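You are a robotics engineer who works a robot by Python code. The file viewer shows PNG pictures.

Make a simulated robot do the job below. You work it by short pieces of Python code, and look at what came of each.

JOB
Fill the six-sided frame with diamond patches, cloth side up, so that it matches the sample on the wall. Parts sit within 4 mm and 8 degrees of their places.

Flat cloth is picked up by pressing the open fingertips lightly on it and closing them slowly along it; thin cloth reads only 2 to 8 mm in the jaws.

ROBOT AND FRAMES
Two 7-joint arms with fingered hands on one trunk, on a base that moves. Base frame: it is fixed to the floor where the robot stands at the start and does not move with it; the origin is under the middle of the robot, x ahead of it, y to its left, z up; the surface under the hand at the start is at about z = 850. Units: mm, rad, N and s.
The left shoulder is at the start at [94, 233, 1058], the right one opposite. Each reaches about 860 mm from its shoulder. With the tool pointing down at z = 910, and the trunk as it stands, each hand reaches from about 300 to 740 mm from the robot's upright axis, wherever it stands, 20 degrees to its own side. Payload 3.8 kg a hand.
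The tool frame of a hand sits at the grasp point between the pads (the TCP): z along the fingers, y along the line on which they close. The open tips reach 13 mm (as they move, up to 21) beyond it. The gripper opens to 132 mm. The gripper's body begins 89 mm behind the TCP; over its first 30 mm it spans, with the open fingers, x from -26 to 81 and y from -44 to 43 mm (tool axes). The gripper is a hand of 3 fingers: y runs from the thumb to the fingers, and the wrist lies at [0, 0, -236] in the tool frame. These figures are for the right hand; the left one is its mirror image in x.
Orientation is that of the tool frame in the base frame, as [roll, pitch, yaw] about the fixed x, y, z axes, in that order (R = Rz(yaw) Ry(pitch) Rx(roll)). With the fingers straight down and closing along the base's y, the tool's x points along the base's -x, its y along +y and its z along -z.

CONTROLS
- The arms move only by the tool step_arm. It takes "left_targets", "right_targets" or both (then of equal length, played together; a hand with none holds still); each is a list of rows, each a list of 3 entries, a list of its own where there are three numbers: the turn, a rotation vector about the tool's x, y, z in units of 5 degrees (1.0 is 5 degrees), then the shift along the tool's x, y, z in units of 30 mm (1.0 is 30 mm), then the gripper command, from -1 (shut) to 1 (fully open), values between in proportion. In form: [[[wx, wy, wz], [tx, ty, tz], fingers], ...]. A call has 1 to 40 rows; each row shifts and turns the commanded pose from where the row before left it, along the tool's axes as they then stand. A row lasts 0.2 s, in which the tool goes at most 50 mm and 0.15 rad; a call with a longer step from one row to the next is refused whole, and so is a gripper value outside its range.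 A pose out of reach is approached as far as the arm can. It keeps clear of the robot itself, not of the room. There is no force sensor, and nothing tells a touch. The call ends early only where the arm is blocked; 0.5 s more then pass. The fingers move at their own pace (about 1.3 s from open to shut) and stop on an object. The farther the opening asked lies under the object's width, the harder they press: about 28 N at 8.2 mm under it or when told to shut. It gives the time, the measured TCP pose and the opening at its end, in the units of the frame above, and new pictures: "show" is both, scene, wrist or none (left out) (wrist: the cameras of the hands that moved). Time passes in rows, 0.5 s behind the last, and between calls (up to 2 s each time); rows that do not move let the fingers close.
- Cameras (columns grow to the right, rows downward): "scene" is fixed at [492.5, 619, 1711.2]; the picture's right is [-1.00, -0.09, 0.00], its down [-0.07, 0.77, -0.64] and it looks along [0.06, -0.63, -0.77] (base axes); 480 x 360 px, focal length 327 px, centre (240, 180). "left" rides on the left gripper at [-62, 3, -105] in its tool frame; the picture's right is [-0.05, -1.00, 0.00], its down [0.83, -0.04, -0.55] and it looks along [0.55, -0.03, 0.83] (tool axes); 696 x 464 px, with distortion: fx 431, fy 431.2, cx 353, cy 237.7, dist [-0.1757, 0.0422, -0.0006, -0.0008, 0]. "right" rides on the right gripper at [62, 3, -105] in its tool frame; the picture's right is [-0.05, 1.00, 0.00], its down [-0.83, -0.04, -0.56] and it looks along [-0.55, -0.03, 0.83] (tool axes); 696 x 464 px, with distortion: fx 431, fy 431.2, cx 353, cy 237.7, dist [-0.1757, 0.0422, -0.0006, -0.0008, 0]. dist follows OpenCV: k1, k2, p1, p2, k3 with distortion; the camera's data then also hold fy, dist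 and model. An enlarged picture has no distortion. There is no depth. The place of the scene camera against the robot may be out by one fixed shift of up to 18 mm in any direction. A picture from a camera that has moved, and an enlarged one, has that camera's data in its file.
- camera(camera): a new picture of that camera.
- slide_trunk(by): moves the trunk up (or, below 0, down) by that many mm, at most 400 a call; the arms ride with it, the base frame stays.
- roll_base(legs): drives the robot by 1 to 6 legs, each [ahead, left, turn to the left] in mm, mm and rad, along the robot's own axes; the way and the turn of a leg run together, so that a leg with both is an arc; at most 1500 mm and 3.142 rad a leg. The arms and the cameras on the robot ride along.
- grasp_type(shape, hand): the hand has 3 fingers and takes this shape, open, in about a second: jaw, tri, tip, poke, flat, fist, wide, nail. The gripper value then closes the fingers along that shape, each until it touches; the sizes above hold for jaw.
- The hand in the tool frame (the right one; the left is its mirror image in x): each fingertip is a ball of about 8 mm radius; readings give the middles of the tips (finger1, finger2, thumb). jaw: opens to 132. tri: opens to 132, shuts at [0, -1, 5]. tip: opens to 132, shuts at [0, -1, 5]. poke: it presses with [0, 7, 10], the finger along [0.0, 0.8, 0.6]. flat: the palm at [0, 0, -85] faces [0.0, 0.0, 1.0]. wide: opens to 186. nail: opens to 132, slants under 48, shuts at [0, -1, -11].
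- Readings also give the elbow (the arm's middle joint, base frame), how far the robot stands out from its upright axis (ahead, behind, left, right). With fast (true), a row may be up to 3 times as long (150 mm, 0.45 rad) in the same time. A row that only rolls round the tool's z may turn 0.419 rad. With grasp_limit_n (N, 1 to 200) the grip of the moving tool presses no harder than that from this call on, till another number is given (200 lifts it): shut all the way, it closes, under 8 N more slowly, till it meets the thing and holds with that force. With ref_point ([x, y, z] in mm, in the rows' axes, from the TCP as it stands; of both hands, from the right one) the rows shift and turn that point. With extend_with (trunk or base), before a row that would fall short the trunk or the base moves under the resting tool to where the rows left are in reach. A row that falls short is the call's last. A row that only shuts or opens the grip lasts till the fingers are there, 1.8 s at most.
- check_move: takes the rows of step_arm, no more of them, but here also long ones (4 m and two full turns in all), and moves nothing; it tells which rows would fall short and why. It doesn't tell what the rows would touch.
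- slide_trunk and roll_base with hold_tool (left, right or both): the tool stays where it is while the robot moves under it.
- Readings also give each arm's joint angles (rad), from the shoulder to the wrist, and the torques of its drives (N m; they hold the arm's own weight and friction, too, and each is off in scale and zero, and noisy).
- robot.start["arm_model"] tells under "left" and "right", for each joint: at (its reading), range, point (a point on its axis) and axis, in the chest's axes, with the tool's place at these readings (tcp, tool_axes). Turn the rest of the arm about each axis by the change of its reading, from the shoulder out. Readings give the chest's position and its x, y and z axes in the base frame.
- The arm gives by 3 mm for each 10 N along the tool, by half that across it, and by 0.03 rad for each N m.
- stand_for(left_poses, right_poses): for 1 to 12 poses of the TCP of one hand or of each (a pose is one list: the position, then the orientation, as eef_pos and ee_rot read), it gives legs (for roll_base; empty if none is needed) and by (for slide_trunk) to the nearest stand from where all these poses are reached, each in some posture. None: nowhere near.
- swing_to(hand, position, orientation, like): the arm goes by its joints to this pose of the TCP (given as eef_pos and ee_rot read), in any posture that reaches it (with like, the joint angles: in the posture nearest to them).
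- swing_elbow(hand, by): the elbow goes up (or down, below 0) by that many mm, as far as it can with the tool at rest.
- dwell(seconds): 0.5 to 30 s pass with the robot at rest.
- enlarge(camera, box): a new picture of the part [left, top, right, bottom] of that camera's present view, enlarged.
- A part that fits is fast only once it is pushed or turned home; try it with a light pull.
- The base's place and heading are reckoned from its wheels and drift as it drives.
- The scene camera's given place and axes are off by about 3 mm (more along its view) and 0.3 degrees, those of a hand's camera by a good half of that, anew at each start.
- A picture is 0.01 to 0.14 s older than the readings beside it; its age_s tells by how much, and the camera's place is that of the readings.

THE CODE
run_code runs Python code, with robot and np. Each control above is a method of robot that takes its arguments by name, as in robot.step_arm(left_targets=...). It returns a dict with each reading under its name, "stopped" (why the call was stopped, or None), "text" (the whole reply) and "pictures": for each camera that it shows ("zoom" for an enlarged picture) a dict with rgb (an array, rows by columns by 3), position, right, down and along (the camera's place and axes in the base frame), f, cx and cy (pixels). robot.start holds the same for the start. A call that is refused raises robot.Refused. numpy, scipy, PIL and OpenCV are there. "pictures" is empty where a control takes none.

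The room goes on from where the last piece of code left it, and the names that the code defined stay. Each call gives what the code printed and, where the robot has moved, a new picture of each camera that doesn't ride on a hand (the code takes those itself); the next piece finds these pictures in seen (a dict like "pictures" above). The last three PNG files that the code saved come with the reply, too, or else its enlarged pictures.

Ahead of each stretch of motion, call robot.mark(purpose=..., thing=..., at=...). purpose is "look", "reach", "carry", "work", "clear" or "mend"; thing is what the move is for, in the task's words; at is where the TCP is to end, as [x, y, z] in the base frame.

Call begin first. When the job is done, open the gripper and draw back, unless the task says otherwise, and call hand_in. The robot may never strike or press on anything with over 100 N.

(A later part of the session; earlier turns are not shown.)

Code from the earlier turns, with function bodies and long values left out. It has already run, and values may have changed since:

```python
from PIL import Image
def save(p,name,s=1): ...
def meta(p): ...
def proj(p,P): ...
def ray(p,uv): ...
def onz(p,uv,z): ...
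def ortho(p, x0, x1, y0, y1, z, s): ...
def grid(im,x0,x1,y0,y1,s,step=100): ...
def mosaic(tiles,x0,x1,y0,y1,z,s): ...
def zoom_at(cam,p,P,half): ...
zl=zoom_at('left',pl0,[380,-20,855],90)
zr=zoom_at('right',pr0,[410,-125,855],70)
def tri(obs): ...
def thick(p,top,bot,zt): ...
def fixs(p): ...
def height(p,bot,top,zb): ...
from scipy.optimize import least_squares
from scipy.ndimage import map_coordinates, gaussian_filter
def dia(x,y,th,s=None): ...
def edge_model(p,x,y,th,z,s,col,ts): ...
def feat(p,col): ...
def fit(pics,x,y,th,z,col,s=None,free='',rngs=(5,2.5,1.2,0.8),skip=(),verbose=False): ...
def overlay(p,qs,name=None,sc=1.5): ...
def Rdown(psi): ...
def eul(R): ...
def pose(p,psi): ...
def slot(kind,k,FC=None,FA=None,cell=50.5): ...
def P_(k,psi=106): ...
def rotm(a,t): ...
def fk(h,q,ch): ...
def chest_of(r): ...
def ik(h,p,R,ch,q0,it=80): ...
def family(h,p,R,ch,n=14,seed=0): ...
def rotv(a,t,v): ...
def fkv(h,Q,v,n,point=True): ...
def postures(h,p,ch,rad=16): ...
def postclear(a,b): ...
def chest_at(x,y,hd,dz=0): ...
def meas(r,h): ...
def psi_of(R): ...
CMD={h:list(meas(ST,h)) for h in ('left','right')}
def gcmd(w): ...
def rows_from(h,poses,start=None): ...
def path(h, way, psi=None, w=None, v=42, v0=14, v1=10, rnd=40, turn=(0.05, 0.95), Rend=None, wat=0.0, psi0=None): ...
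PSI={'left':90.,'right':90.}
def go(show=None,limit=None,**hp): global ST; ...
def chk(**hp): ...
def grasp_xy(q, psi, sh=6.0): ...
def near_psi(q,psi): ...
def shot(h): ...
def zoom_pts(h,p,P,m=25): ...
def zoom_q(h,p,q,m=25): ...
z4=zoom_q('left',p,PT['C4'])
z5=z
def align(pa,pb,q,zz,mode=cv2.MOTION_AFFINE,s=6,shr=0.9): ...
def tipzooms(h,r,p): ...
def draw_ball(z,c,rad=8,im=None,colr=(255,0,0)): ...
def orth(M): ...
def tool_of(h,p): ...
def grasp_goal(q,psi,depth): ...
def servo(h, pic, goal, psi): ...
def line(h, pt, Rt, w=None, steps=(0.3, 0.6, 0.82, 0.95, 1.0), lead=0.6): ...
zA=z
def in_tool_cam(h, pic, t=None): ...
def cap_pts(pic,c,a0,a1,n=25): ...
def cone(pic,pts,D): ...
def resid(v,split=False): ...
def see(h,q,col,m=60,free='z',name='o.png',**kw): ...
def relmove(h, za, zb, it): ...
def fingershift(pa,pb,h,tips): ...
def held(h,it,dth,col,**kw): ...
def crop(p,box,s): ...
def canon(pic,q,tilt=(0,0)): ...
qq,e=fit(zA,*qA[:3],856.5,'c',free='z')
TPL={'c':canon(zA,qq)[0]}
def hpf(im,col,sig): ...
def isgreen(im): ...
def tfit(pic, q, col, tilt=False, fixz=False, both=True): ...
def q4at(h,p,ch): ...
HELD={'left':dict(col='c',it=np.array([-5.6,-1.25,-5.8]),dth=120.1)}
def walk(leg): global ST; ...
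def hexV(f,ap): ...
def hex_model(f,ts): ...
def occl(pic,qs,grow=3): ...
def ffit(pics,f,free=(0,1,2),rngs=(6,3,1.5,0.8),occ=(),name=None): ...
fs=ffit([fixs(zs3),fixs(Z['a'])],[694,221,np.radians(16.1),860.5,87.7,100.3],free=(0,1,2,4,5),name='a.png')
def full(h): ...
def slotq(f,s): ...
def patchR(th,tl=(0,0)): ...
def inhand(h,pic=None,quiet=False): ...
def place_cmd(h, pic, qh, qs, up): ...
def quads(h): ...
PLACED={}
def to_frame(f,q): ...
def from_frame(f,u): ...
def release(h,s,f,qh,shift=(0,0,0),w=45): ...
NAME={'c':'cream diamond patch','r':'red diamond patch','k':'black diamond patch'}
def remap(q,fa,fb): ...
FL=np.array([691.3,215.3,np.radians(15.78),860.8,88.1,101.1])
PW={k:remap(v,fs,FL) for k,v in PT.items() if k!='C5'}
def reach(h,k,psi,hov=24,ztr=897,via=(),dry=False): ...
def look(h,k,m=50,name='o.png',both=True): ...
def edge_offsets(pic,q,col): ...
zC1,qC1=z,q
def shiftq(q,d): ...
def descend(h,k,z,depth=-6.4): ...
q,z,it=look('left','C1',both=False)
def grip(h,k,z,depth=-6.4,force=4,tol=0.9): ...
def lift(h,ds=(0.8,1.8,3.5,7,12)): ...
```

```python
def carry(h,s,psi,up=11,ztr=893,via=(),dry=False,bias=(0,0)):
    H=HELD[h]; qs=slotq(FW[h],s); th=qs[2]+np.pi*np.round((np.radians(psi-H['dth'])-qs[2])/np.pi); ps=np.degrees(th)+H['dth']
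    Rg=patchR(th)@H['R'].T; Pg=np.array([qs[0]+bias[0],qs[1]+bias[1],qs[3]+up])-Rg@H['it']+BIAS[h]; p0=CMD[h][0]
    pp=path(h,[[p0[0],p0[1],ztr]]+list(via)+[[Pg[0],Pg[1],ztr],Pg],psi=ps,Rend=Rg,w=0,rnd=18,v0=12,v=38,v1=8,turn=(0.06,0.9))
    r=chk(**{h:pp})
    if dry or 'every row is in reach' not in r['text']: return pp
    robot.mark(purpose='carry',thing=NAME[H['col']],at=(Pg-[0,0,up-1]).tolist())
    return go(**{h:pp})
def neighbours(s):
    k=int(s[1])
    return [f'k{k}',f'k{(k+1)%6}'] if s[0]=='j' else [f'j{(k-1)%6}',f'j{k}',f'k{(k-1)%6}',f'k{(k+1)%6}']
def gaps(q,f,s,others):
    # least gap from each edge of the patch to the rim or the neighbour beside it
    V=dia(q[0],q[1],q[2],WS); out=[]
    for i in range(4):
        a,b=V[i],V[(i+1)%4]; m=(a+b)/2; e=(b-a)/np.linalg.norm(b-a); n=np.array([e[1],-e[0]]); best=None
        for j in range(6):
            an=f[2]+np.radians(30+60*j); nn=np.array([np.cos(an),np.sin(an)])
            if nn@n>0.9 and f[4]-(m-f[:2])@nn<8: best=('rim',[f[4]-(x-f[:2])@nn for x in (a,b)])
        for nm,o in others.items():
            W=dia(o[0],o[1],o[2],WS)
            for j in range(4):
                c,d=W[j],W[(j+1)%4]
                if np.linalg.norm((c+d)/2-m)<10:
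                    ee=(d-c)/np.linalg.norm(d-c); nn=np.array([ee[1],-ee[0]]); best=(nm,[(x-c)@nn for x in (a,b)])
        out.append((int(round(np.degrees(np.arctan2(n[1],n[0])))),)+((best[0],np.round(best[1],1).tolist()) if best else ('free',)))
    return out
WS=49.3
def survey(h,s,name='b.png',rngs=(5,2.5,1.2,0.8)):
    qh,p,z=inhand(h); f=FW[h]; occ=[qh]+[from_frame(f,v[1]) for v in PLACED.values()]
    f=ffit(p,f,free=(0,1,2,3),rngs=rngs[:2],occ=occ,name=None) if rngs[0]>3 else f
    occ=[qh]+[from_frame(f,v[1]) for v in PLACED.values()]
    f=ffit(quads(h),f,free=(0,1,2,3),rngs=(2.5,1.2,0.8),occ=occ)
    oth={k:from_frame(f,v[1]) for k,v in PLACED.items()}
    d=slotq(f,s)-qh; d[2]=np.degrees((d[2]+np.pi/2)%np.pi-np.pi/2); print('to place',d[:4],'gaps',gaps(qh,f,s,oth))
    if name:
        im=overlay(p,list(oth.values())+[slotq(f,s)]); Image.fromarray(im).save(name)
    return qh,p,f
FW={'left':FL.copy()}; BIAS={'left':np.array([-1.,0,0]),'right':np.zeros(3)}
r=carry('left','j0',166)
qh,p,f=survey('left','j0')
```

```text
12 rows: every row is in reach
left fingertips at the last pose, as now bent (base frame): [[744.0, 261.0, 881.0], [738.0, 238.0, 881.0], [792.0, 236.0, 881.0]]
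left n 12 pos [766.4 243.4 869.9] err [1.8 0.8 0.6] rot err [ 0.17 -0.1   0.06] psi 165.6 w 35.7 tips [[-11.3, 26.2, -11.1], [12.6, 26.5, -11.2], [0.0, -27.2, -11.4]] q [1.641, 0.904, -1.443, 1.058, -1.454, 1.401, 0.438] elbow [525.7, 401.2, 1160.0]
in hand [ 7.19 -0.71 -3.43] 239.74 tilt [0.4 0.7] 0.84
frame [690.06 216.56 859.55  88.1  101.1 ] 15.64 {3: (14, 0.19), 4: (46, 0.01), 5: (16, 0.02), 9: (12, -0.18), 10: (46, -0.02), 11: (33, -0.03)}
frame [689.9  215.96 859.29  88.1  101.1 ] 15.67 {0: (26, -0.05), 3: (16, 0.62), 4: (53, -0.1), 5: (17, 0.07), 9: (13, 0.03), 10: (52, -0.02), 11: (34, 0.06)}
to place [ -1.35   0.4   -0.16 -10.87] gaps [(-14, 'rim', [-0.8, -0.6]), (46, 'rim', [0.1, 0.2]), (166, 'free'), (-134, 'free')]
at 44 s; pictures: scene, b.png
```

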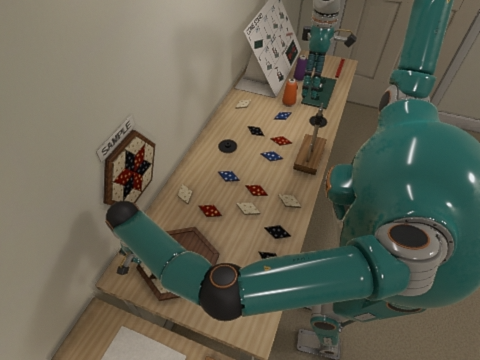

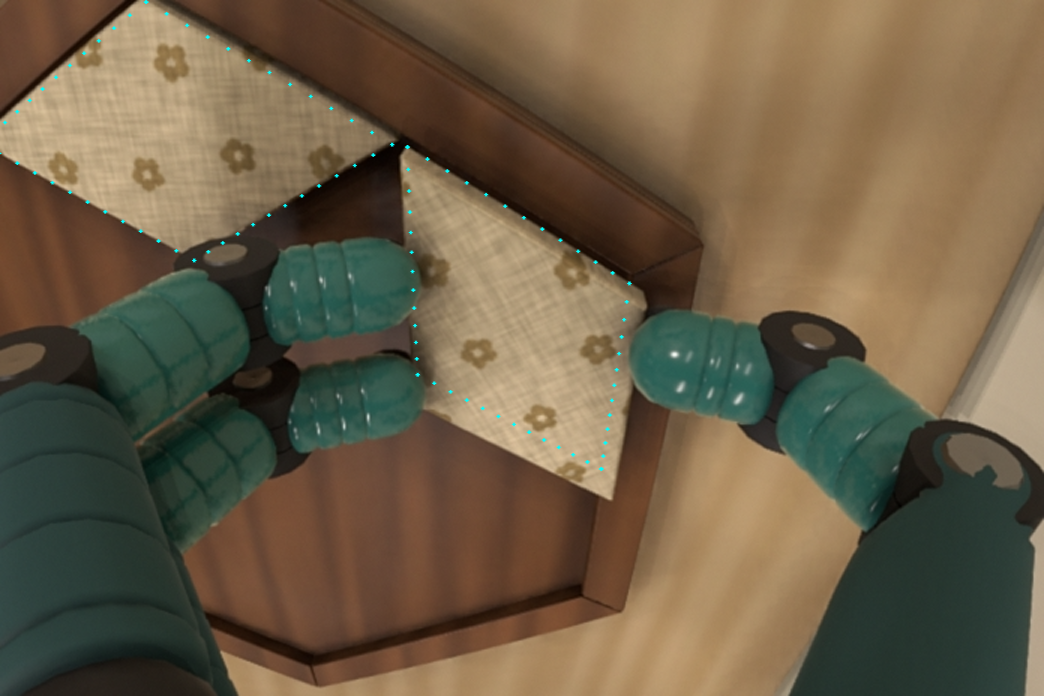

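```python
def insert(h,s,qh,p,f,up=0.8,bias=(0,0),endbias=(0,0),hold=7.5):
    qs=slotq(f,s); pt,Rt=place_cmd(h,p,qh,qs,up); p0,R0=CMD[h]; b=np.r_[bias,0]; eb=np.r_[endbias,0]
    top=pt+b+[0,0,min(hold-up,p0[2]-pt[2])]
    rows=[(top,Rt,0),(top+[0,0,-0.8],Rt,0),((top+pt+b)/2-[0,0,0.6],Rt,0),(pt+eb,Rt,0)]
    return go(**{h:rows})
def inward(f,s,d):
    v=f[:2]-slotq(f,s)[:2]; return d*v/np.linalg.norm(v)
FW['left']=f
r=insert('left','j0',qh,p,f,bias=inward(f,'j0',0.8))
qh,p,f=survey('left','j0',rngs=(2.5,))
```

```text
to go [ -1.35   0.4  -10.07] turn -0.16
left n 4 pos [764.3 241.6 859.8] err [ 1.1 -1.4  0.6] rot err [-0.17 -0.08  0.17] psi 165.4 w 35.8 tips [[-11.3, 26.2, -11.1], [11.8, 26.1, -10.2], [0.0, -27.2, -11.4]] q [1.627, 0.895, -1.443, 1.044, -1.45, 1.398, 0.429] elbow [528.1, 400.9, 1155.1]
in hand [ 7.84 -0.77 -2.46] 239.8 tilt [ 0.9 -0.3] 0.8
frame [691.9  221.35 861.22  88.1  101.1 ] 15.84 {4: (42, 0.01), 5: (18, 0.02), 11: (35, -0.01)}
to place [2.55 7.48 0.05 0.06] gaps [(-14, 'rim', [1.4, 1.4]), (46, 'rim', [7.9, 7.9]), (166, 'free'), (-134, 'free')]
at 45 s; pictures: scene, b.png
```

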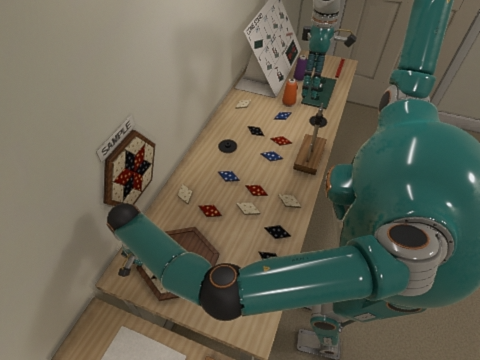

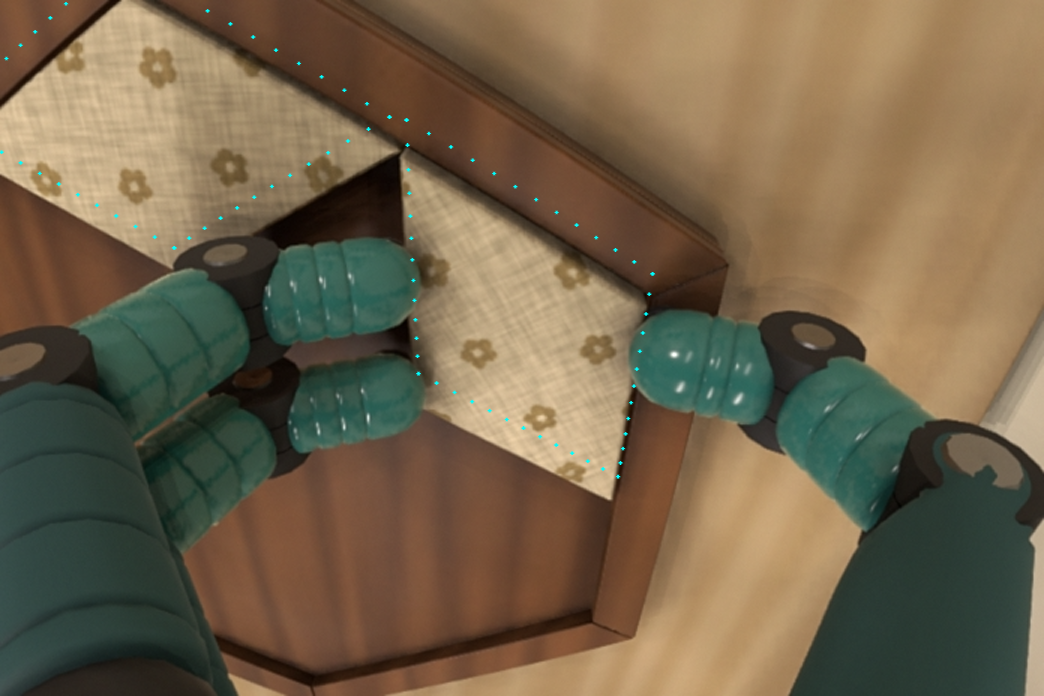

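```python
p0,R0=CMD['left']; robot.mark(purpose='clear',thing=NAME['c'],at=p0.tolist())
r=go(left=[(p0,R0,45)])
def hex_model(f,ts):
    Ps=[];Ns=[];ids=[]
    for o,ap in enumerate((f[4],f[5])):
        V=hexV(f,ap)
        for i in range(6):
            a,b=V[i],V[(i+1)%6]; e=(b-a)/np.linalg.norm(b-a); Ps.append(np.c_[a+ts[:,None]*(b-a),np.full(len(ts),f[3])]); Ns.append(np.tile([e[1],-e[0],0],(len(ts),1))); ids+=[o*6+i]*len(ts)
    A,Bo=hexV(f,f[4]),hexV(f,f[5]); tm=np.linspace(.15,.85,14)
    for i in range(6):
        a,b=A[i],Bo[i]; e=(b-a)/np.linalg.norm(b-a); Ps.append(np.c_[a+tm[:,None]*(b-a),np.full(len(tm),f[3]-0.25)]); Ns.append(np.tile([e[1],-e[0],0],(len(tm),1))); ids+=[12+i]*len(tm)
    return np.vstack(Ps),np.vstack(Ns),np.array(ids)
def ffit(pics,f,free=(0,1,2,3),rngs=(3,1.5,0.8),occ=(),name=None,refs=(),quiet=False):
    if isinstance(pics,dict): pics=[pics]
    f=np.array(f,float); f0=f.copy(); idx=list(free); ts=np.linspace(0.05,0.95,46)
    F=[gaussian_filter(np.log(p['rgb'].astype(float)[...,:2].sum(-1)+10),0.8) for p in pics]; O=[occl(p,occ,1.5) for p in pics]
    for rng in rngs:
        obs=[]
        for p,im,oc in zip(pics,F,O):
            P,N,ids=hex_model(f,ts); ds=np.linspace(-rng,rng,41); h=0.25*max(1,np.linalg.norm(P[0]-p['position'])/p['f']*3)
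            def smp(dd,im=im,o=1):
                uv=np.nan_to_num(proj(p,P[:,None]+N[:,None]*dd[None,:,None]),nan=-99)-0.5; return map_coordinates(im,[uv[...,1],uv[...,0]],order=o,cval=np.nan)
            g=np.where((ids<12)[:,None],smp(ds+h)-smp(ds-h),np.minimum(smp(ds+0.9),smp(ds-0.9))-smp(ds))
            ok=~np.isnan(g).any(1)&(np.nan_to_num(smp(ds,oc.astype(float),0),nan=1).max(1)<.5)
            face=((p['position']-P)*N).sum(1); ok&=(ids<6)|(ids>=12)|(face<-3); g=np.nan_to_num(g)*ok[:,None]
            gs=np.vstack([gaussian_filter(g[ids==i],(1.5,0.5),mode='nearest') for i in range(18)]); k=gs.argmax(1); ok&=(k>0)&(k<40)&(gs.max(1)>0.04)
            bias=np.where((ids<6)&(face<0),0.4,0.0)
            obs.append((p,np.nan_to_num(proj(p,P+N*(ds[k]-bias)[:,None])),ok))
        def res(v,pri=True):
            ff=f.copy(); ff[idx]=v; P,N,ids=hex_model(ff,ts); out=[]
            for p,uv,ok in obs:
                if not ok.any(): continue
                d=ray(p,uv[ok]); o=p['position']; Q=o+d*((P[ok][:,2:3]-o[2])/d[:,2:3]); out.append(((Q-P[ok])*N[ok]).sum(1))
            if pri:
                out.append((ff-f0)[:4]*[.03,.03,3,.05])
                for u,qm in refs:
                    d=from_frame(ff,u)-qm; d[2]=(d[2]+np.pi/2)%np.pi-np.pi/2; out.append(np.tile(d[:4]*[1,1,25,0.6],8))
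            return np.concatenate(out)
        f[idx]=least_squares(res,f[idx],loss='cauchy',f_scale=max(0.25,rng/6),x_scale=np.array([1,1,.02,1,1,1])[idx]).x
    e=res(f[idx],False); I=np.concatenate([ids[ok] for _,_,ok in obs])
    if not quiet: print('frame',f[[0,1,3]],np.degrees(f[2]).round(2),' '.join(f'{i}:{(I==i).sum()}/{np.median(e[I==i]):.2f}' for i in np.unique(I)))
    return f
def visible(p,q,occ=()):
    xs=np.array([[x,y] for x in np.linspace(-36,36,19) for y in np.linspace(-20,20,11) if abs(x)/42+abs(y)/24<0.88]); c,s=np.cos(q[2]),np.sin(q[2])
    uv=proj(p,np.c_[q[0]+c*xs[:,0]-s*xs[:,1],q[1]+s*xs[:,0]+c*xs[:,1],np.full(len(xs),q[3])]); H,W=p['rgb'].shape[:2]
    ok=np.isfinite(uv).all(1)&(uv[:,0]>2)&(uv[:,0]<W-2)&(uv[:,1]>2)&(uv[:,1]<H-2); m=occl(p,occ,0); ii=np.nan_to_num(uv).astype(int)
    ok[ok]=~m[ii[ok,1],ii[ok,0]]; return ok.mean()
def locate(h,p,f,extra=(),coarse=True,minvis=0.6):
    occ=lambda f:list(extra)+[from_frame(f,v[1]) for v in PLACED.values()]
    if coarse: f=ffit(p,f,rngs=(5,2.5),occ=occ(f),quiet=True)
    refs=[]; seenq={}
    for k,(col,u) in PLACED.items():
        q=from_frame(f,u)
        if visible(p,q,extra)>minvis:
            q2,cc,_=tfit(zoom_q(h,p,q,20),q,col,both=False)
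            if cc>0.6 and np.linalg.norm(q2[:2]-q[:2])<6: refs.append((u,q2)); seenq[k]=(q2,cc)
    f=ffit(quads(h),f,rngs=(2.5,1.2,0.8),occ=occ(f),refs=refs)
    for k,(q2,cc) in seenq.items():
        d=q2-from_frame(f,PLACED[k][1]); d[2]=np.degrees(d[2]); print('  ref',k,d[:4],cc)
    return f,seenq
def settled(h,s,qh,f,name='b.png'):
    col=HELD[h]['col']; p=shot(h); z=zoom_q(h,p,qh,60); q,cc,tl=tfit(z,qh,col,tilt=True,both=False); q,cc,_=tfit(z,q,col,both=False)
    f,sq=locate(h,p,f,extra=[q]); d=q-slotq(f,s); d[2]=np.degrees((d[2]+np.pi/2)%np.pi-np.pi/2)
    oth={k:from_frame(f,v[1]) for k,v in PLACED.items()}
    print('placed',s,'off (x,y,deg,z)',d[:4],'tilt',tl,cc,'gaps',gaps(q,f,s,oth)); PLACED[s]=(col,to_frame(f,q)); FW[h]=f
    overlay(p,list(oth.values())+[q],name); return f,q
f,q=settled('left','j0',qh,FW['left'])
```

```text
left n 1 pos [764.  241.4 859.4] err [ 0.8 -1.6  0.2] rot err [-0.13 -0.15  0.11] psi 165.4 w 42.6 tips [[-10.9, 30.0, -9.6], [12.2, 30.2, -10.5], [0.1, -31.0, -11.8]] q [1.627, 0.897, -1.443, 1.047, -1.452, 1.395, 0.431] elbow [527.2, 399.3, 1155.2]
frame [690.14 215.65 861.31] 15.65 3:15/0.02 4:52/-0.47 5:21/-0.27 9:14/-0.14 10:51/0.08 11:35/0.17 12:14/0.02 16:14/0.02 17:14/0.65
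  ref j1 [-0.39  0.09  0.44 -0.27] 0.66
placed j0 off (x,y,deg,z) [-1.09 -0.04 -0.1   0.96] tilt [0.6 0.1] 0.92 gaps [(-14, 'rim', [1.9, 1.8]), (46, 'rim', [1.6, 1.5]), (166, 'free'), (-134, 'free')]
at 46 s; pictures: scene, b.png
```

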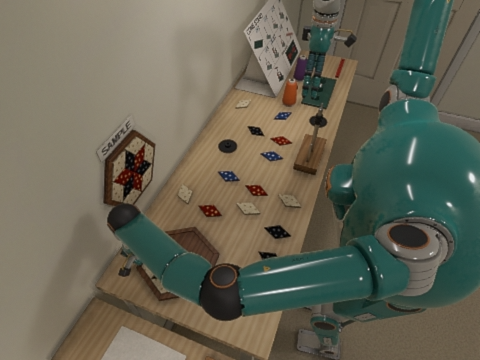

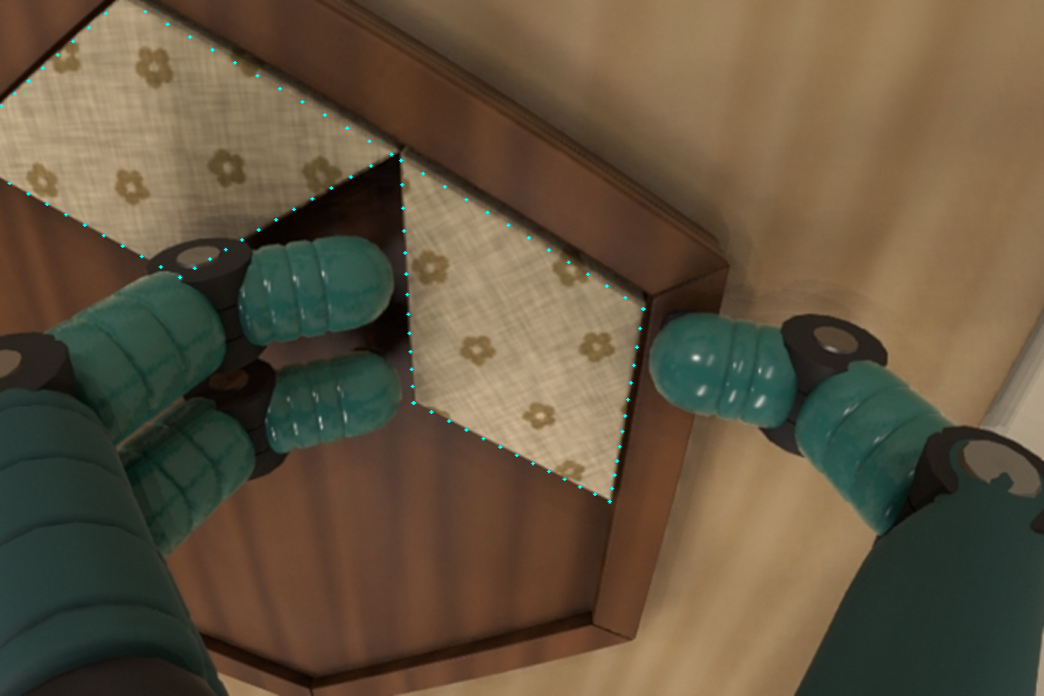

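```python
r=reach('left','C2',98)
q,z,it=look('left','C2',name=None)
r=descend('left','C2',z)
q,z,it=look('left','C2',both=False)
def scene_check(name='s.png'):
    zsn=fixs(robot.enlarge(camera='scene',box=[132,222,226,304])['pictures']['zoom']); save(zsn,name,2)
    occ=[from_frame(fs,v[1]) for v in PLACED.values()]; f=ffit(zsn,fs,free=(0,1,2),occ=occ,rngs=(3,2,1.5)); out={}
    for k,(col,u) in PLACED.items():
        q0=from_frame(f,u); q,cc,_=tfit(zsn,q0,col,fixz=True,both=False); d=q-slotq(f,k); d[2]=np.degrees((d[2]+np.pi/2)%np.pi-np.pi/2); out[k]=q
        print(k,cc,'off place',d[:3],'vs hand cam',(q-q0)[:2],round(np.degrees(q[2]-q0[2]),2))
    return f,out
_=scene_check()
```

```text
14 rows: every row is in reach
left fingertips at the last pose, as now bent (base frame): [[511.0, 49.0, 891.0], [487.0, 46.0, 891.0], [508.0, -13.0, 893.0]]
left n 14 pos [504.2  21.1 879.1] err [ 1.6  3.7 -1.4] rot err [ 0.13  0.13 -0.08] psi 97.8 w 49.0 tips [[-12.6, 32.3, -10.0], [11.8, 32.5, -9.3], [-0.7, -32.5, -11.6]] q [1.754, 0.644, -1.442, 1.861, -1.602, 1.403, 0.351] elbow [536.2, 312.2, 1168.0]
C2 [509.33  21.27 855.52] -22.2 0.96 in tool [-5.35 -1.44 24.5 ] psi-th 119.97
left n 4 pos [503.3  18.2 851.2] err [1.3 1.4 1.6] rot err [-0.12  0.14 -0.11] psi 97.9 w 49.0 tips [[-12.6, 32.3, -10.0], [11.8, 32.5, -9.3], [-0.7, -32.5, -11.6]] q [1.707, 0.618, -1.475, 1.843, -1.663, 1.361, 0.356] elbow [538.1, 306.5, 1150.2]
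C2 [509.4   20.39 855.72] -22.2 0.96 in tool [-6.84  0.44 -5.62] psi-th 120.03
frame [694.33 221.31 860.5 ] 16.01 1:22/-0.04 2:33/0.06 3:19/-0.06 4:46/-0.51 5:22/-0.71 9:14/0.11 10:46/-0.03 11:46/0.10 12:12/0.14 13:14/0.16 14:14/-0.54 16:14/-0.22 17:14/0.41
j1 0.93 off place [ 0.53 -1.4  -0.08] vs hand cam [ 1.01 -0.56] 0.08
j0 0.93 off place [-0.9  -0.59 -0.01] vs hand cam [ 0.18 -0.54] 0.09
at 50 s; pictures: scene, o.png, s.png
```

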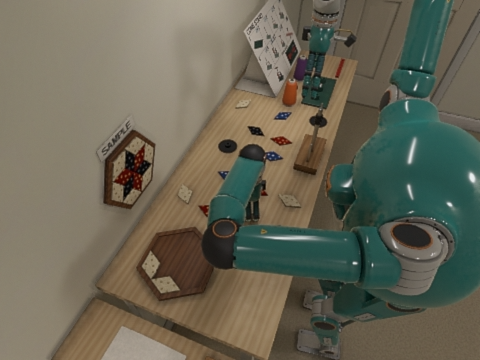

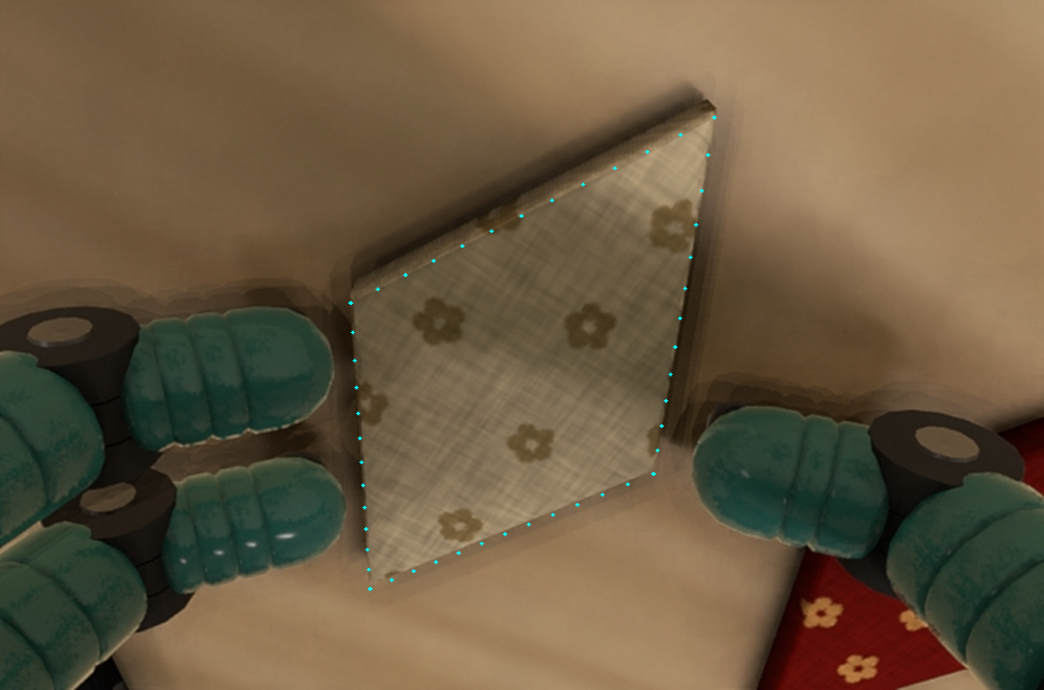

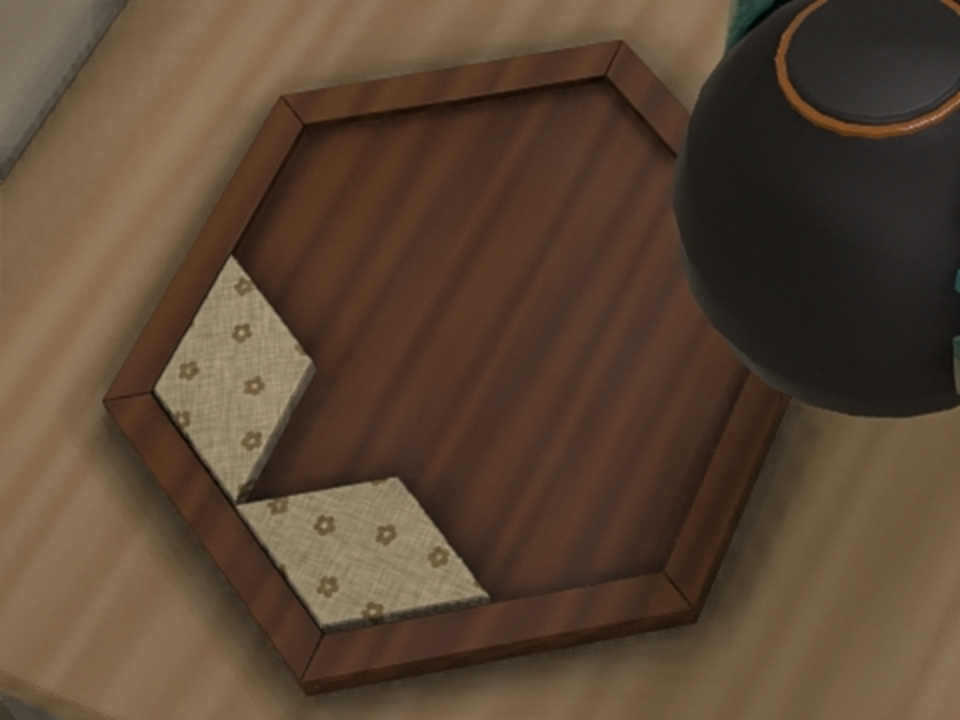

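```python
DEP=2.9
r=grip('left','C2',z,force=7.5); print(r['time_s'])
r=lift('left'); print(r['time_s'])
```

```text
left n 2 pos [503.1  19.5 850.8] err [0.4 1.3 2. ] rot err [ 0.13 -0.15 -0.02] psi 97.8 w 35.9 tips [[-11.9, 25.2, -10.3], [11.7, 25.2, -11.4], [-0.1, -27.1, -12.7]] q [1.71, 0.614, -1.48, 1.845, -1.669, 1.368, 0.363] elbow [540.9, 309.4, 1150.2]
C2 [509.04  21.51 855.8 ] -22.0 0.88 in tool [-5.95 -1.16 -6.56] psi-th 119.82
51.5
left n 5 pos [504.3  18.1 861.7] err [ 1.6 -0.1  0.9] rot err [ 0.13 -0.15 -0.02] psi 97.8 w 35.1 tips [[-12.6, 26.0, -11.0], [12.0, 25.8, -10.5], [0.1, -27.0, -11.2]] q [1.726, 0.621, -1.464, 1.848, -1.648, 1.382, 0.36] elbow [540.9, 308.9, 1154.8]
in hand [-5.74 -0.83 -5.59] 119.99 tilt [-0.8 -0. ] 0.86
52.9
at 53 s; pictures: scene, a.png
```

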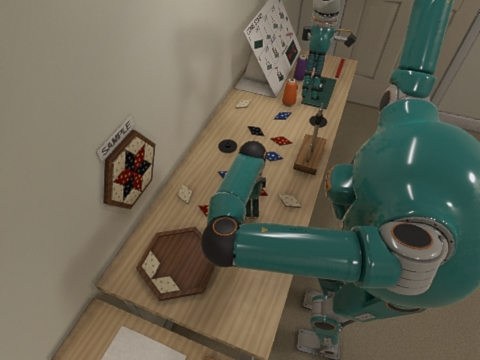

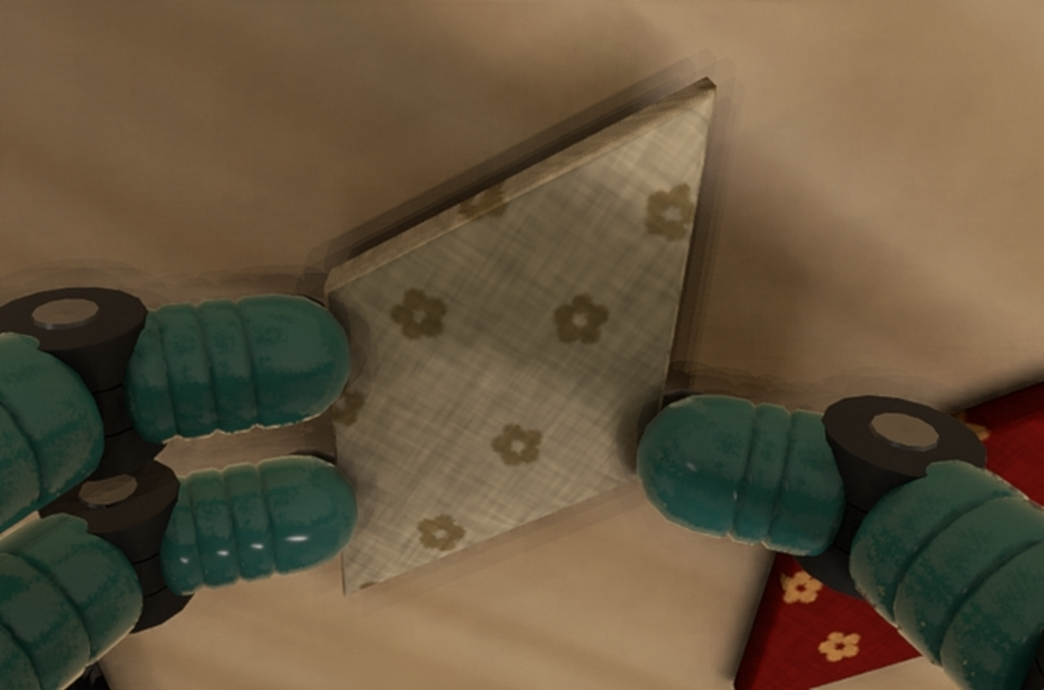

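```python
PICS=[]
def survey(h,s,name='b.png',coarse=True):
    qh,p,z=inhand(h); f,sq=locate(h,p,FW[h],extra=[qh],coarse=coarse); FW[h]=f
    oth={k:from_frame(f,v[1]) for k,v in PLACED.items()}
    d=slotq(f,s)-qh; d[2]=np.degrees((d[2]+np.pi/2)%np.pi-np.pi/2); print('to place',d[:4],'gaps',gaps(qh,f,s,oth))
    if name: overlay(p,list(oth.values())+[slotq(f,s)],name)
    return qh,p,f
r=carry('left','j5',166); print(r['time_s'])
qh,p,f=survey('left','j5')
```

```text
13 rows: every row is in reach
left fingertips at the last pose, as now bent (base frame): [[720.0, 175.0, 881.0], [714.0, 152.0, 881.0], [769.0, 150.0, 882.0]]
left n 13 pos [743.4 156.8 870.6] err [ 1.9 -0.3  0.9] rot err [ 0.37 -0.04  0.08] psi 165.6 w 35.1 tips [[-12.6, 26.0, -11.0], [12.0, 25.8, -10.5], [0.1, -27.0, -11.2]] q [1.679, 0.787, -1.433, 1.143, -1.517, 1.403, 0.656] elbow [536.8, 363.4, 1157.7]
55.9
in hand [-5.65 -0.83 -5.31] 119.92 tilt [0.4 0.1] 0.88
frame [691.44 217.87 861.25] 15.77 4:8/-0.27 5:10/-0.67 9:2/-0.35 10:47/0.00 11:18/0.04 16:13/0.01
to place [  1.41   1.78   0.01 -11.24] gaps [(106, 'free'), (166, 'free'), (-74, 'rim', [-0.6, -0.6]), (-14, 'rim', [1.7, 1.7])]
at 56 s; pictures: scene, b.png
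```

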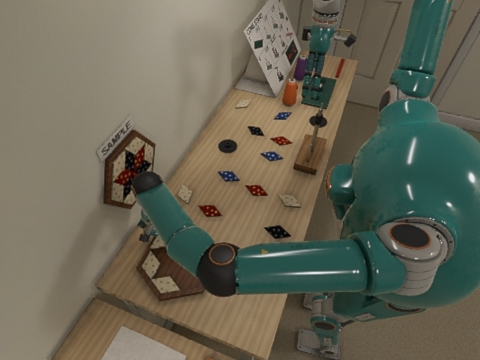

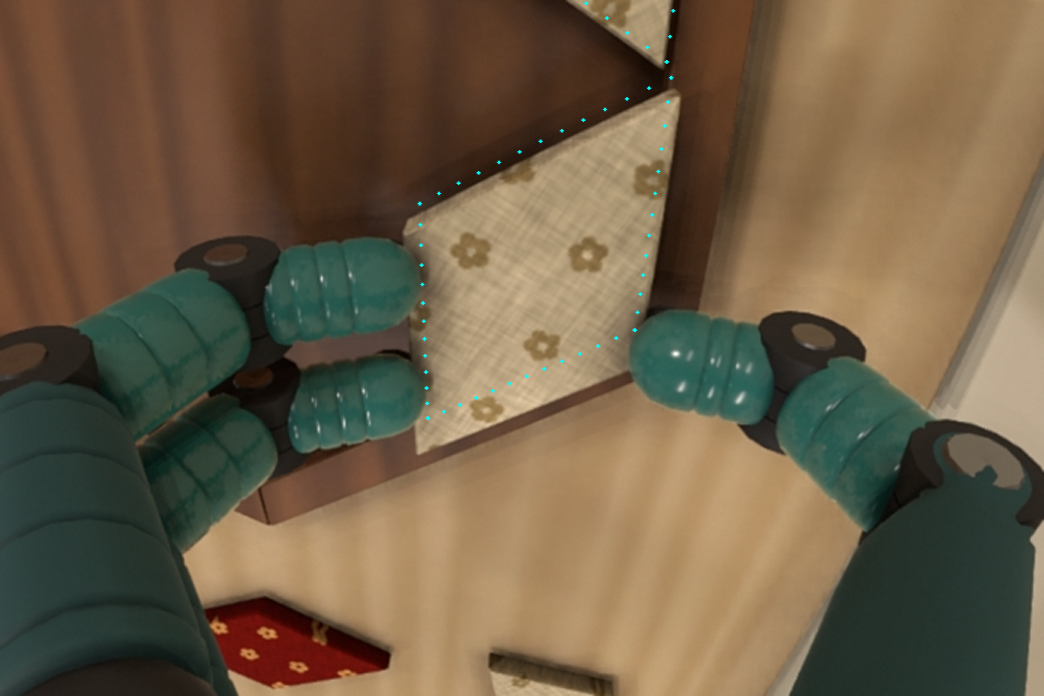

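```python
r=insert('left','j5',qh,p,f,bias=inward(f,'j5',0.6),up=0.8,hold=8.5)
qh,p,f=survey('left','j5',coarse=False)
save(zoom_q('left',p,qh,70),'a.png',1.5)
```

```text
to go [  1.41   1.78 -10.44] turn 0.01
left n 4 pos [743.5 159.4 860.1] err [0.7 0.5 0.8] rot err [0.16 0.09 0.02] psi 165.6 w 35.1 tips [[-12.6, 26.0, -11.0], [12.0, 25.8, -10.5], [0.1, -27.0, -11.2]] q [1.66, 0.78, -1.431, 1.121, -1.515, 1.388, 0.635] elbow [535.0, 361.7, 1150.3]
in hand [-5.6  -0.83 -5.22] 119.92 tilt [-0.1 -0.1] 0.88
frame [691.55 218.95 864.42] 15.71 4:22/0.16 5:19/-0.24 9:4/-0.39 10:47/-0.04 11:24/0.35 16:14/0.04
to place [ 1.78  1.63 -0.01  1.34] gaps [(106, 'free'), (166, 'free'), (-74, 'rim', [-0.3, -0.3]), (-14, 'rim', [2.1, 2.1])]
at 57 s; pictures: scene, b.png, a.png
```

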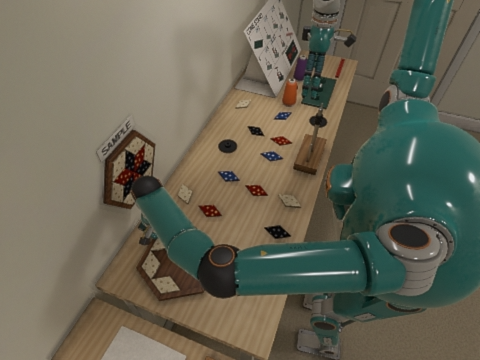

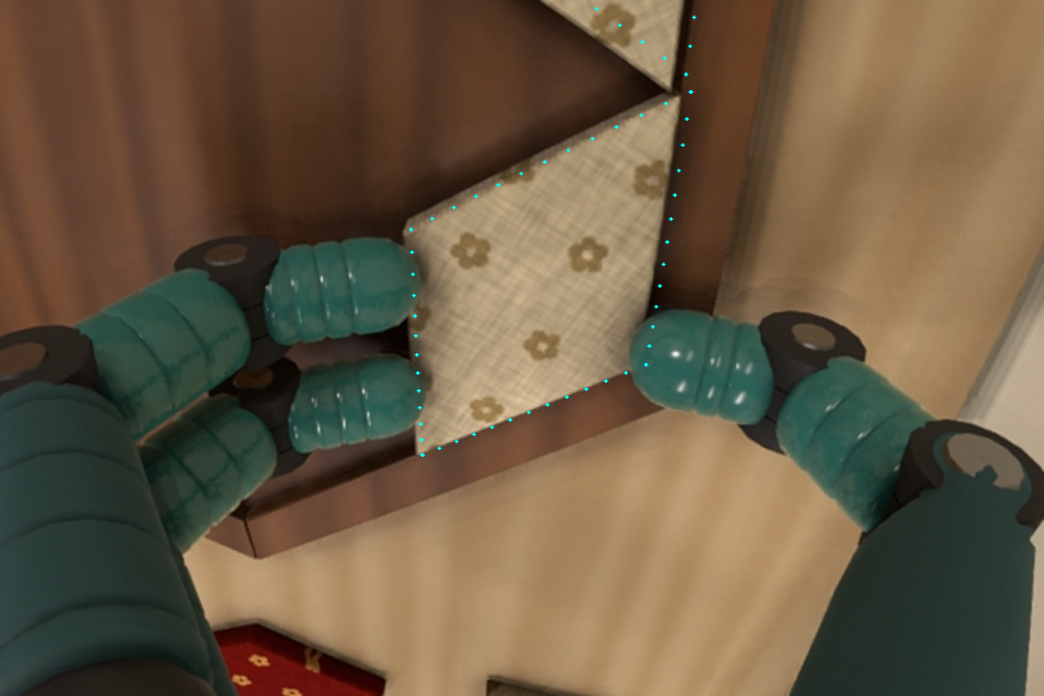

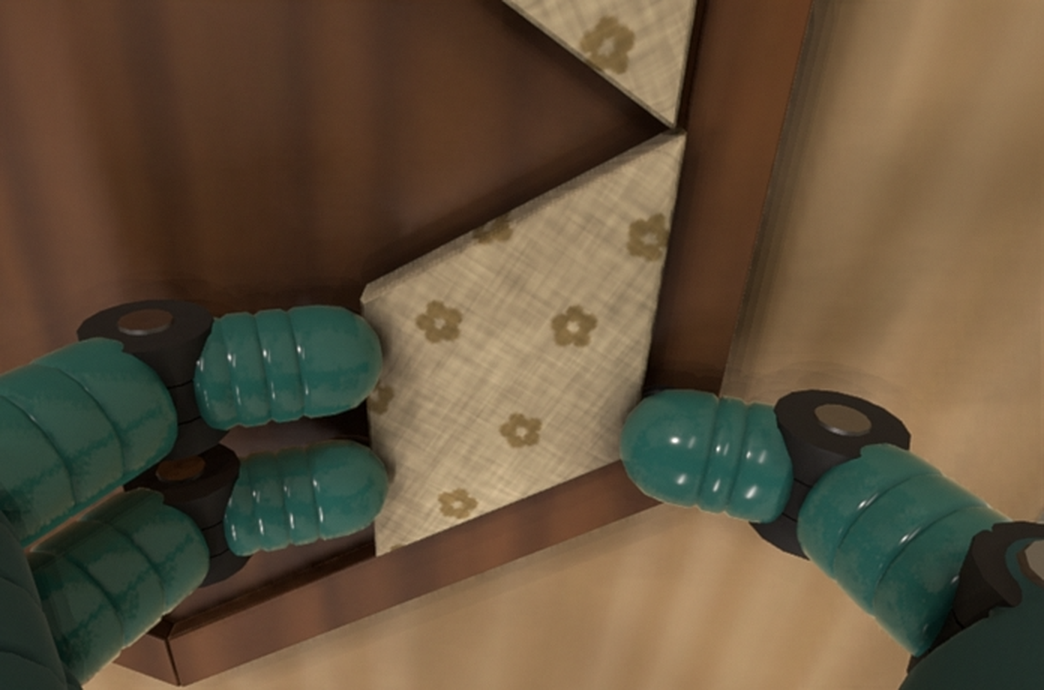

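```python
f[3]=861.3; f=ffit(quads('left'),f,free=(0,1,2),occ=[qh]+[from_frame(f,v[1]) for v in PLACED.values()]); FW['left']=f
print((slotq(f,'j5')-qh)[:4],gaps(qh,f,'j5',{}))
def letgo(h,shift=(0,0,0),w=45):
    p0,R0=CMD[h]; shift=np.array(shift,float)
    robot.mark(purpose='clear',thing=NAME[HELD[h]['col']],at=(p0+shift).tolist())
    return go(**{h:([(p0+shift,R0,0)] if np.linalg.norm(shift)>0 else [])+[(p0+shift,R0,w)]})
r=letgo('left',(0,0,-1))
p=shot('left'); z=zoom_q('left',p,qh,70); q,cc,tl=tfit(z,qh,'c',tilt=True,both=False); print(q,cc,tl); q,cc,tl=tfit(z,q,'c',both=False)
f[3]=q[3]-3.1; f=ffit(quads('left'),f,free=(0,1,2),occ=[q]+[from_frame(f,v[1]) for v in PLACED.values()]); FW['left']=f
print((q-slotq(f,'j5'))[:4],gaps(q,f,'j5',{})); PLACED['j5']=('c',to_frame(f,q)); save(z,'a.png',1.5)
```

```text
frame [689.17 215.72 861.3 ] 15.54 4:22/-0.07 5:1/0.10 9:4/-0.07 10:49/0.03 11:8/0.64 16:14/0.08
[-0.76 -1.76  6.28 -1.79] [(106, 'free'), (166, 'free'), (-74, 'rim', [2.1, 2.3]), (-14, 'rim', [0.4, 0.6])]
left n 2 pos [743.2 159.3 859.7] err [0.4 0.4 1.4] rot err [0.14 0.02 0.02] psi 165.6 w 42.3 tips [[-12.2, 29.9, -11.0], [11.9, 29.8, -10.9], [-0.3, -31.8, -12.1]] q [1.658, 0.78, -1.431, 1.124, -1.517, 1.384, 0.637] elbow [535.0, 361.7, 1150.3]
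[744.3  164.21   0.8  864.61  48.9 ] 0.91 [-0.4  1.1]
frame [689.49 216.12 861.56] 15.58 3:1/0.07 4:23/-0.07 5:9/-0.06 9:6/-0.10 10:50/0.03 11:15/0.82 16:14/0.08
[ 0.38  1.45 -6.28  0.  ] [(106, 'free'), (166, 'free'), (-74, 'rim', [1.9, 2.1]), (-14, 'rim', [0.7, 0.9])]
at 58 s; pictures: scene, a.png
```

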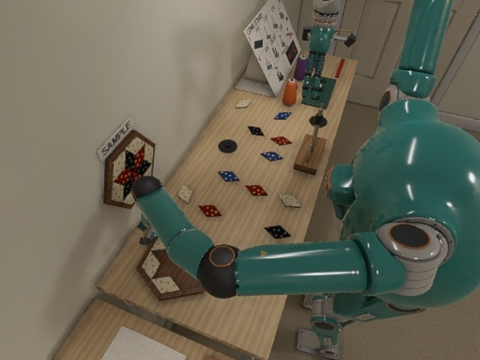

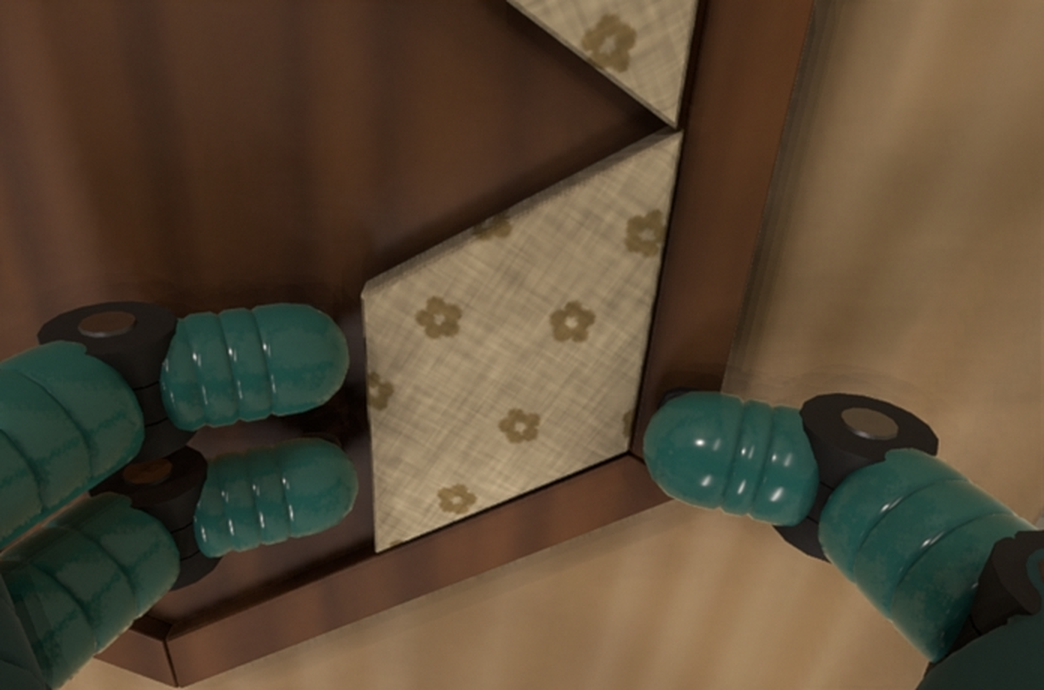

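```python
r=reach('left','C4',89)
q,z,it=look('left','C4',name=None)
r=descend('left','C4',z,depth=-6.8)
q,z,it=look('left','C4',both=False)
```

```text
15 rows: every row is in reach
left fingertips at the last pose, as now bent (base frame): [[384.0, 8.0, 892.0], [360.0, 8.0, 891.0], [371.0, -54.0, 893.0]]
left n 15 pos [373.7 -21.2 882.6] err [2.6 1.9 2.1] rot err [ 0.32 -0.12  0.13] psi 89.1 w 48.9 tips [[-12.2, 32.3, -11.5], [11.9, 32.1, -10.0], [-0.1, -33.4, -12.6]] q [1.824, 0.391, -1.449, 2.032, -1.637, 1.422, 0.635] elbow [523.4, 226.8, 1167.8]
C4 [378.52 -20.25 856.61] -30.9 0.96 in tool [-5.82  1.13 26.91] psi-th 120.08
left n 4 pos [372.1 -21.3 848.4] err [ 1.1 -0.2  1.6] rot err [-0.09  0.2   0.21] psi 89.0 w 48.9 tips [[-12.2, 32.3, -11.5], [11.9, 32.1, -10.0], [-0.1, -33.4, -12.6]] q [1.763, 0.377, -1.508, 2.014, -1.719, 1.377, 0.63] elbow [523.8, 231.6, 1144.0]
C4 [379.47 -21.42 856.59] -30.9 0.95 in tool [-5.78  0.09 -8.34] psi-th 120.1
at 63 s; pictures: scene, o.png
```

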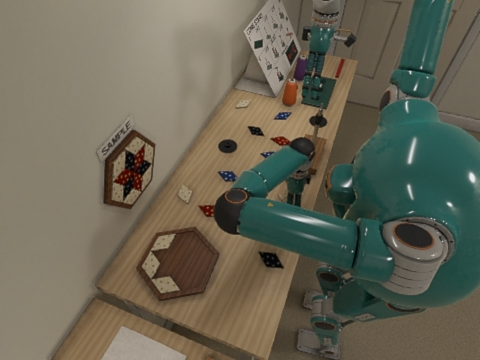

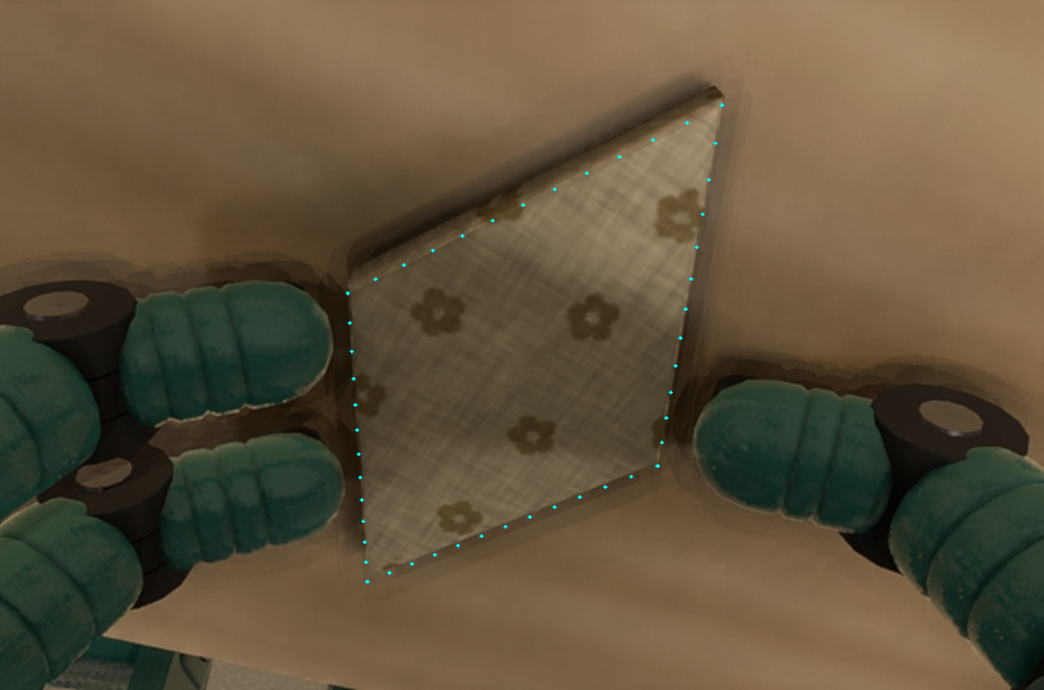

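```python
def carry(h,s,psi,up=12,ztr=893,via=(),dry=False,bias=(0,0),lift=(0.8,1.8,3.5,7),v=38):
    H=HELD[h]
    if 'R' not in H: H['it']=np.r_[H['it'][:2],-5.5]; H['R']=Rdown(0).T@patchR(np.radians(-H['dth']))
    qs=slotq(FW[h],s); th=qs[2]+np.pi*np.round((np.radians(psi-H['dth'])-qs[2])/np.pi); ps=np.degrees(th)+H['dth']
    Rg=patchR(th)@H['R'].T; Pg=np.array([qs[0]+bias[0],qs[1]+bias[1],qs[3]+up])-Rg@H['it']+BIAS[h]; p0,R0=CMD[h]
    pre=[(p0+[0,0,d],R0,0) for d in lift]; keep=CMD[h]
    if pre: CMD[h]=[pre[-1][0],R0]
    pp=pre+path(h,[[p0[0],p0[1],ztr]]+list(via)+[[Pg[0],Pg[1],ztr],Pg],psi=ps,Rend=Rg,w=0,rnd=18,v0=8,v=v,v1=8,turn=(0.06,0.9)); CMD[h]=keep
    r=chk(**{h:pp})
    if dry or 'every row is in reach' not in r['text']: return pp
    robot.mark(purpose='carry',thing=NAME[H['col']],at=(Pg-[0,0,up-1]).tolist())
    return go(**{h:pp})
ZRIM={'left':861.2}
_ffit=ffit
def locate(h,p,f,extra=(),coarse=True,minvis=0.55):
    occ=lambda f:list(extra)+[from_frame(f,v[1]) for v in PLACED.values()]
    f=f.copy(); f[3]=ZRIM[h]
    if coarse: f=ffit(p,f,free=(0,1,2),rngs=(5,2.5),occ=occ(f),quiet=True)
    refs=[]; seenq={}
    for k,(col,u) in PLACED.items():
        q=from_frame(f,u)
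        if visible(p,q,extra)>minvis:
            q2,cc,_=tfit(zoom_q(h,p,q,20),q,col,both=False,hide=extra)
            if cc>0.6 and np.linalg.norm(q2[:2]-q[:2])<6: refs.append((u,q2)); seenq[k]=(q2,cc)
    if refs: f[3]=(ZRIM[h]+2*np.median([q[3]-6+DEP for _,q in refs]))/3
    f=ffit(quads(h),f,free=(0,1,2),rngs=(2.5,1.2,0.8),occ=occ(f),refs=refs)
    for k,(q2,cc) in seenq.items():
        d=q2-from_frame(f,PLACED[k][1]); d[2]=np.degrees(d[2]); print('  ref',k,d[:4],cc)
    return f,seenq
_tfit=tfit
def tfit(pic,q,col,hide=(),**kw):
    if len(hide):
        im=pic['rgb'].copy(); im[occl(pic,hide,0.5)&~isgreen(pic['rgb'])]=(20,90,70); pic=dict(pic,rgb=im)
    return _tfit(pic,q,col,**kw)
FW['left']=np.array([690.3,215.7,np.radians(15.7),861.2,88.1,101.1]); BIAS['left']=np.array([-1.3,0,-0.7])
r=grip('left','C4',z,force=7.5)
if r['left_grip_width']<36.9:
    r=carry('left','j4',106)
    qh,p,f=survey('left','j4')
```

```text
left n 2 pos [371.6 -20.1 851. ] err [0.8 0.  2.3] rot err [ 0.12  0.14 -0.21] psi 88.9 w 35.1 tips [[-12.3, 24.3, -11.4], [11.5, 24.8, -10.8], [-0.2, -27.7, -11.7]] q [1.772, 0.375, -1.508, 2.018, -1.712, 1.388, 0.628] elbow [527.0, 228.1, 1146.1]
C4 [378.5  -19.71 856.63] -31.1 0.88 in tool [-6.1  -1.37 -5.99] psi-th 119.82
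17 rows: every row is in reach
left fingertips at the last pose, as now bent (base frame): [[670.0, 170.0, 882.0], [646.0, 163.0, 882.0], [672.0, 115.0, 883.0]]
left n 17 pos [662.3 142.7 871.4] err [-1.6  1.2  1.3] rot err [ 0.25  0.07 -0.07] psi 105.5 w 34.6 tips [[-12.3, 24.3, -11.4], [11.5, 24.8, -10.8], [-0.2, -27.7, -11.6]] q [1.672, 0.908, -1.45, 1.546, -1.538, 1.361, -0.112] elbow [527.3, 402.1, 1167.1]
in hand [-5.74 -1.06 -4.29] 120.01 tilt [-0.3 -1.2] 0.88
frame [694.18 219.39 861.2 ] 15.58 4:4/-0.11 9:18/0.01 10:27/0.04
to place [  5.36   1.35   0.16 -10.22] gaps [(45, 'free'), (105, 'free'), (-135, 'rim', [-3.8, -4.0]), (-75, 'rim', [0.9, 0.8])]
at 68 s; pictures: scene, b.png
```

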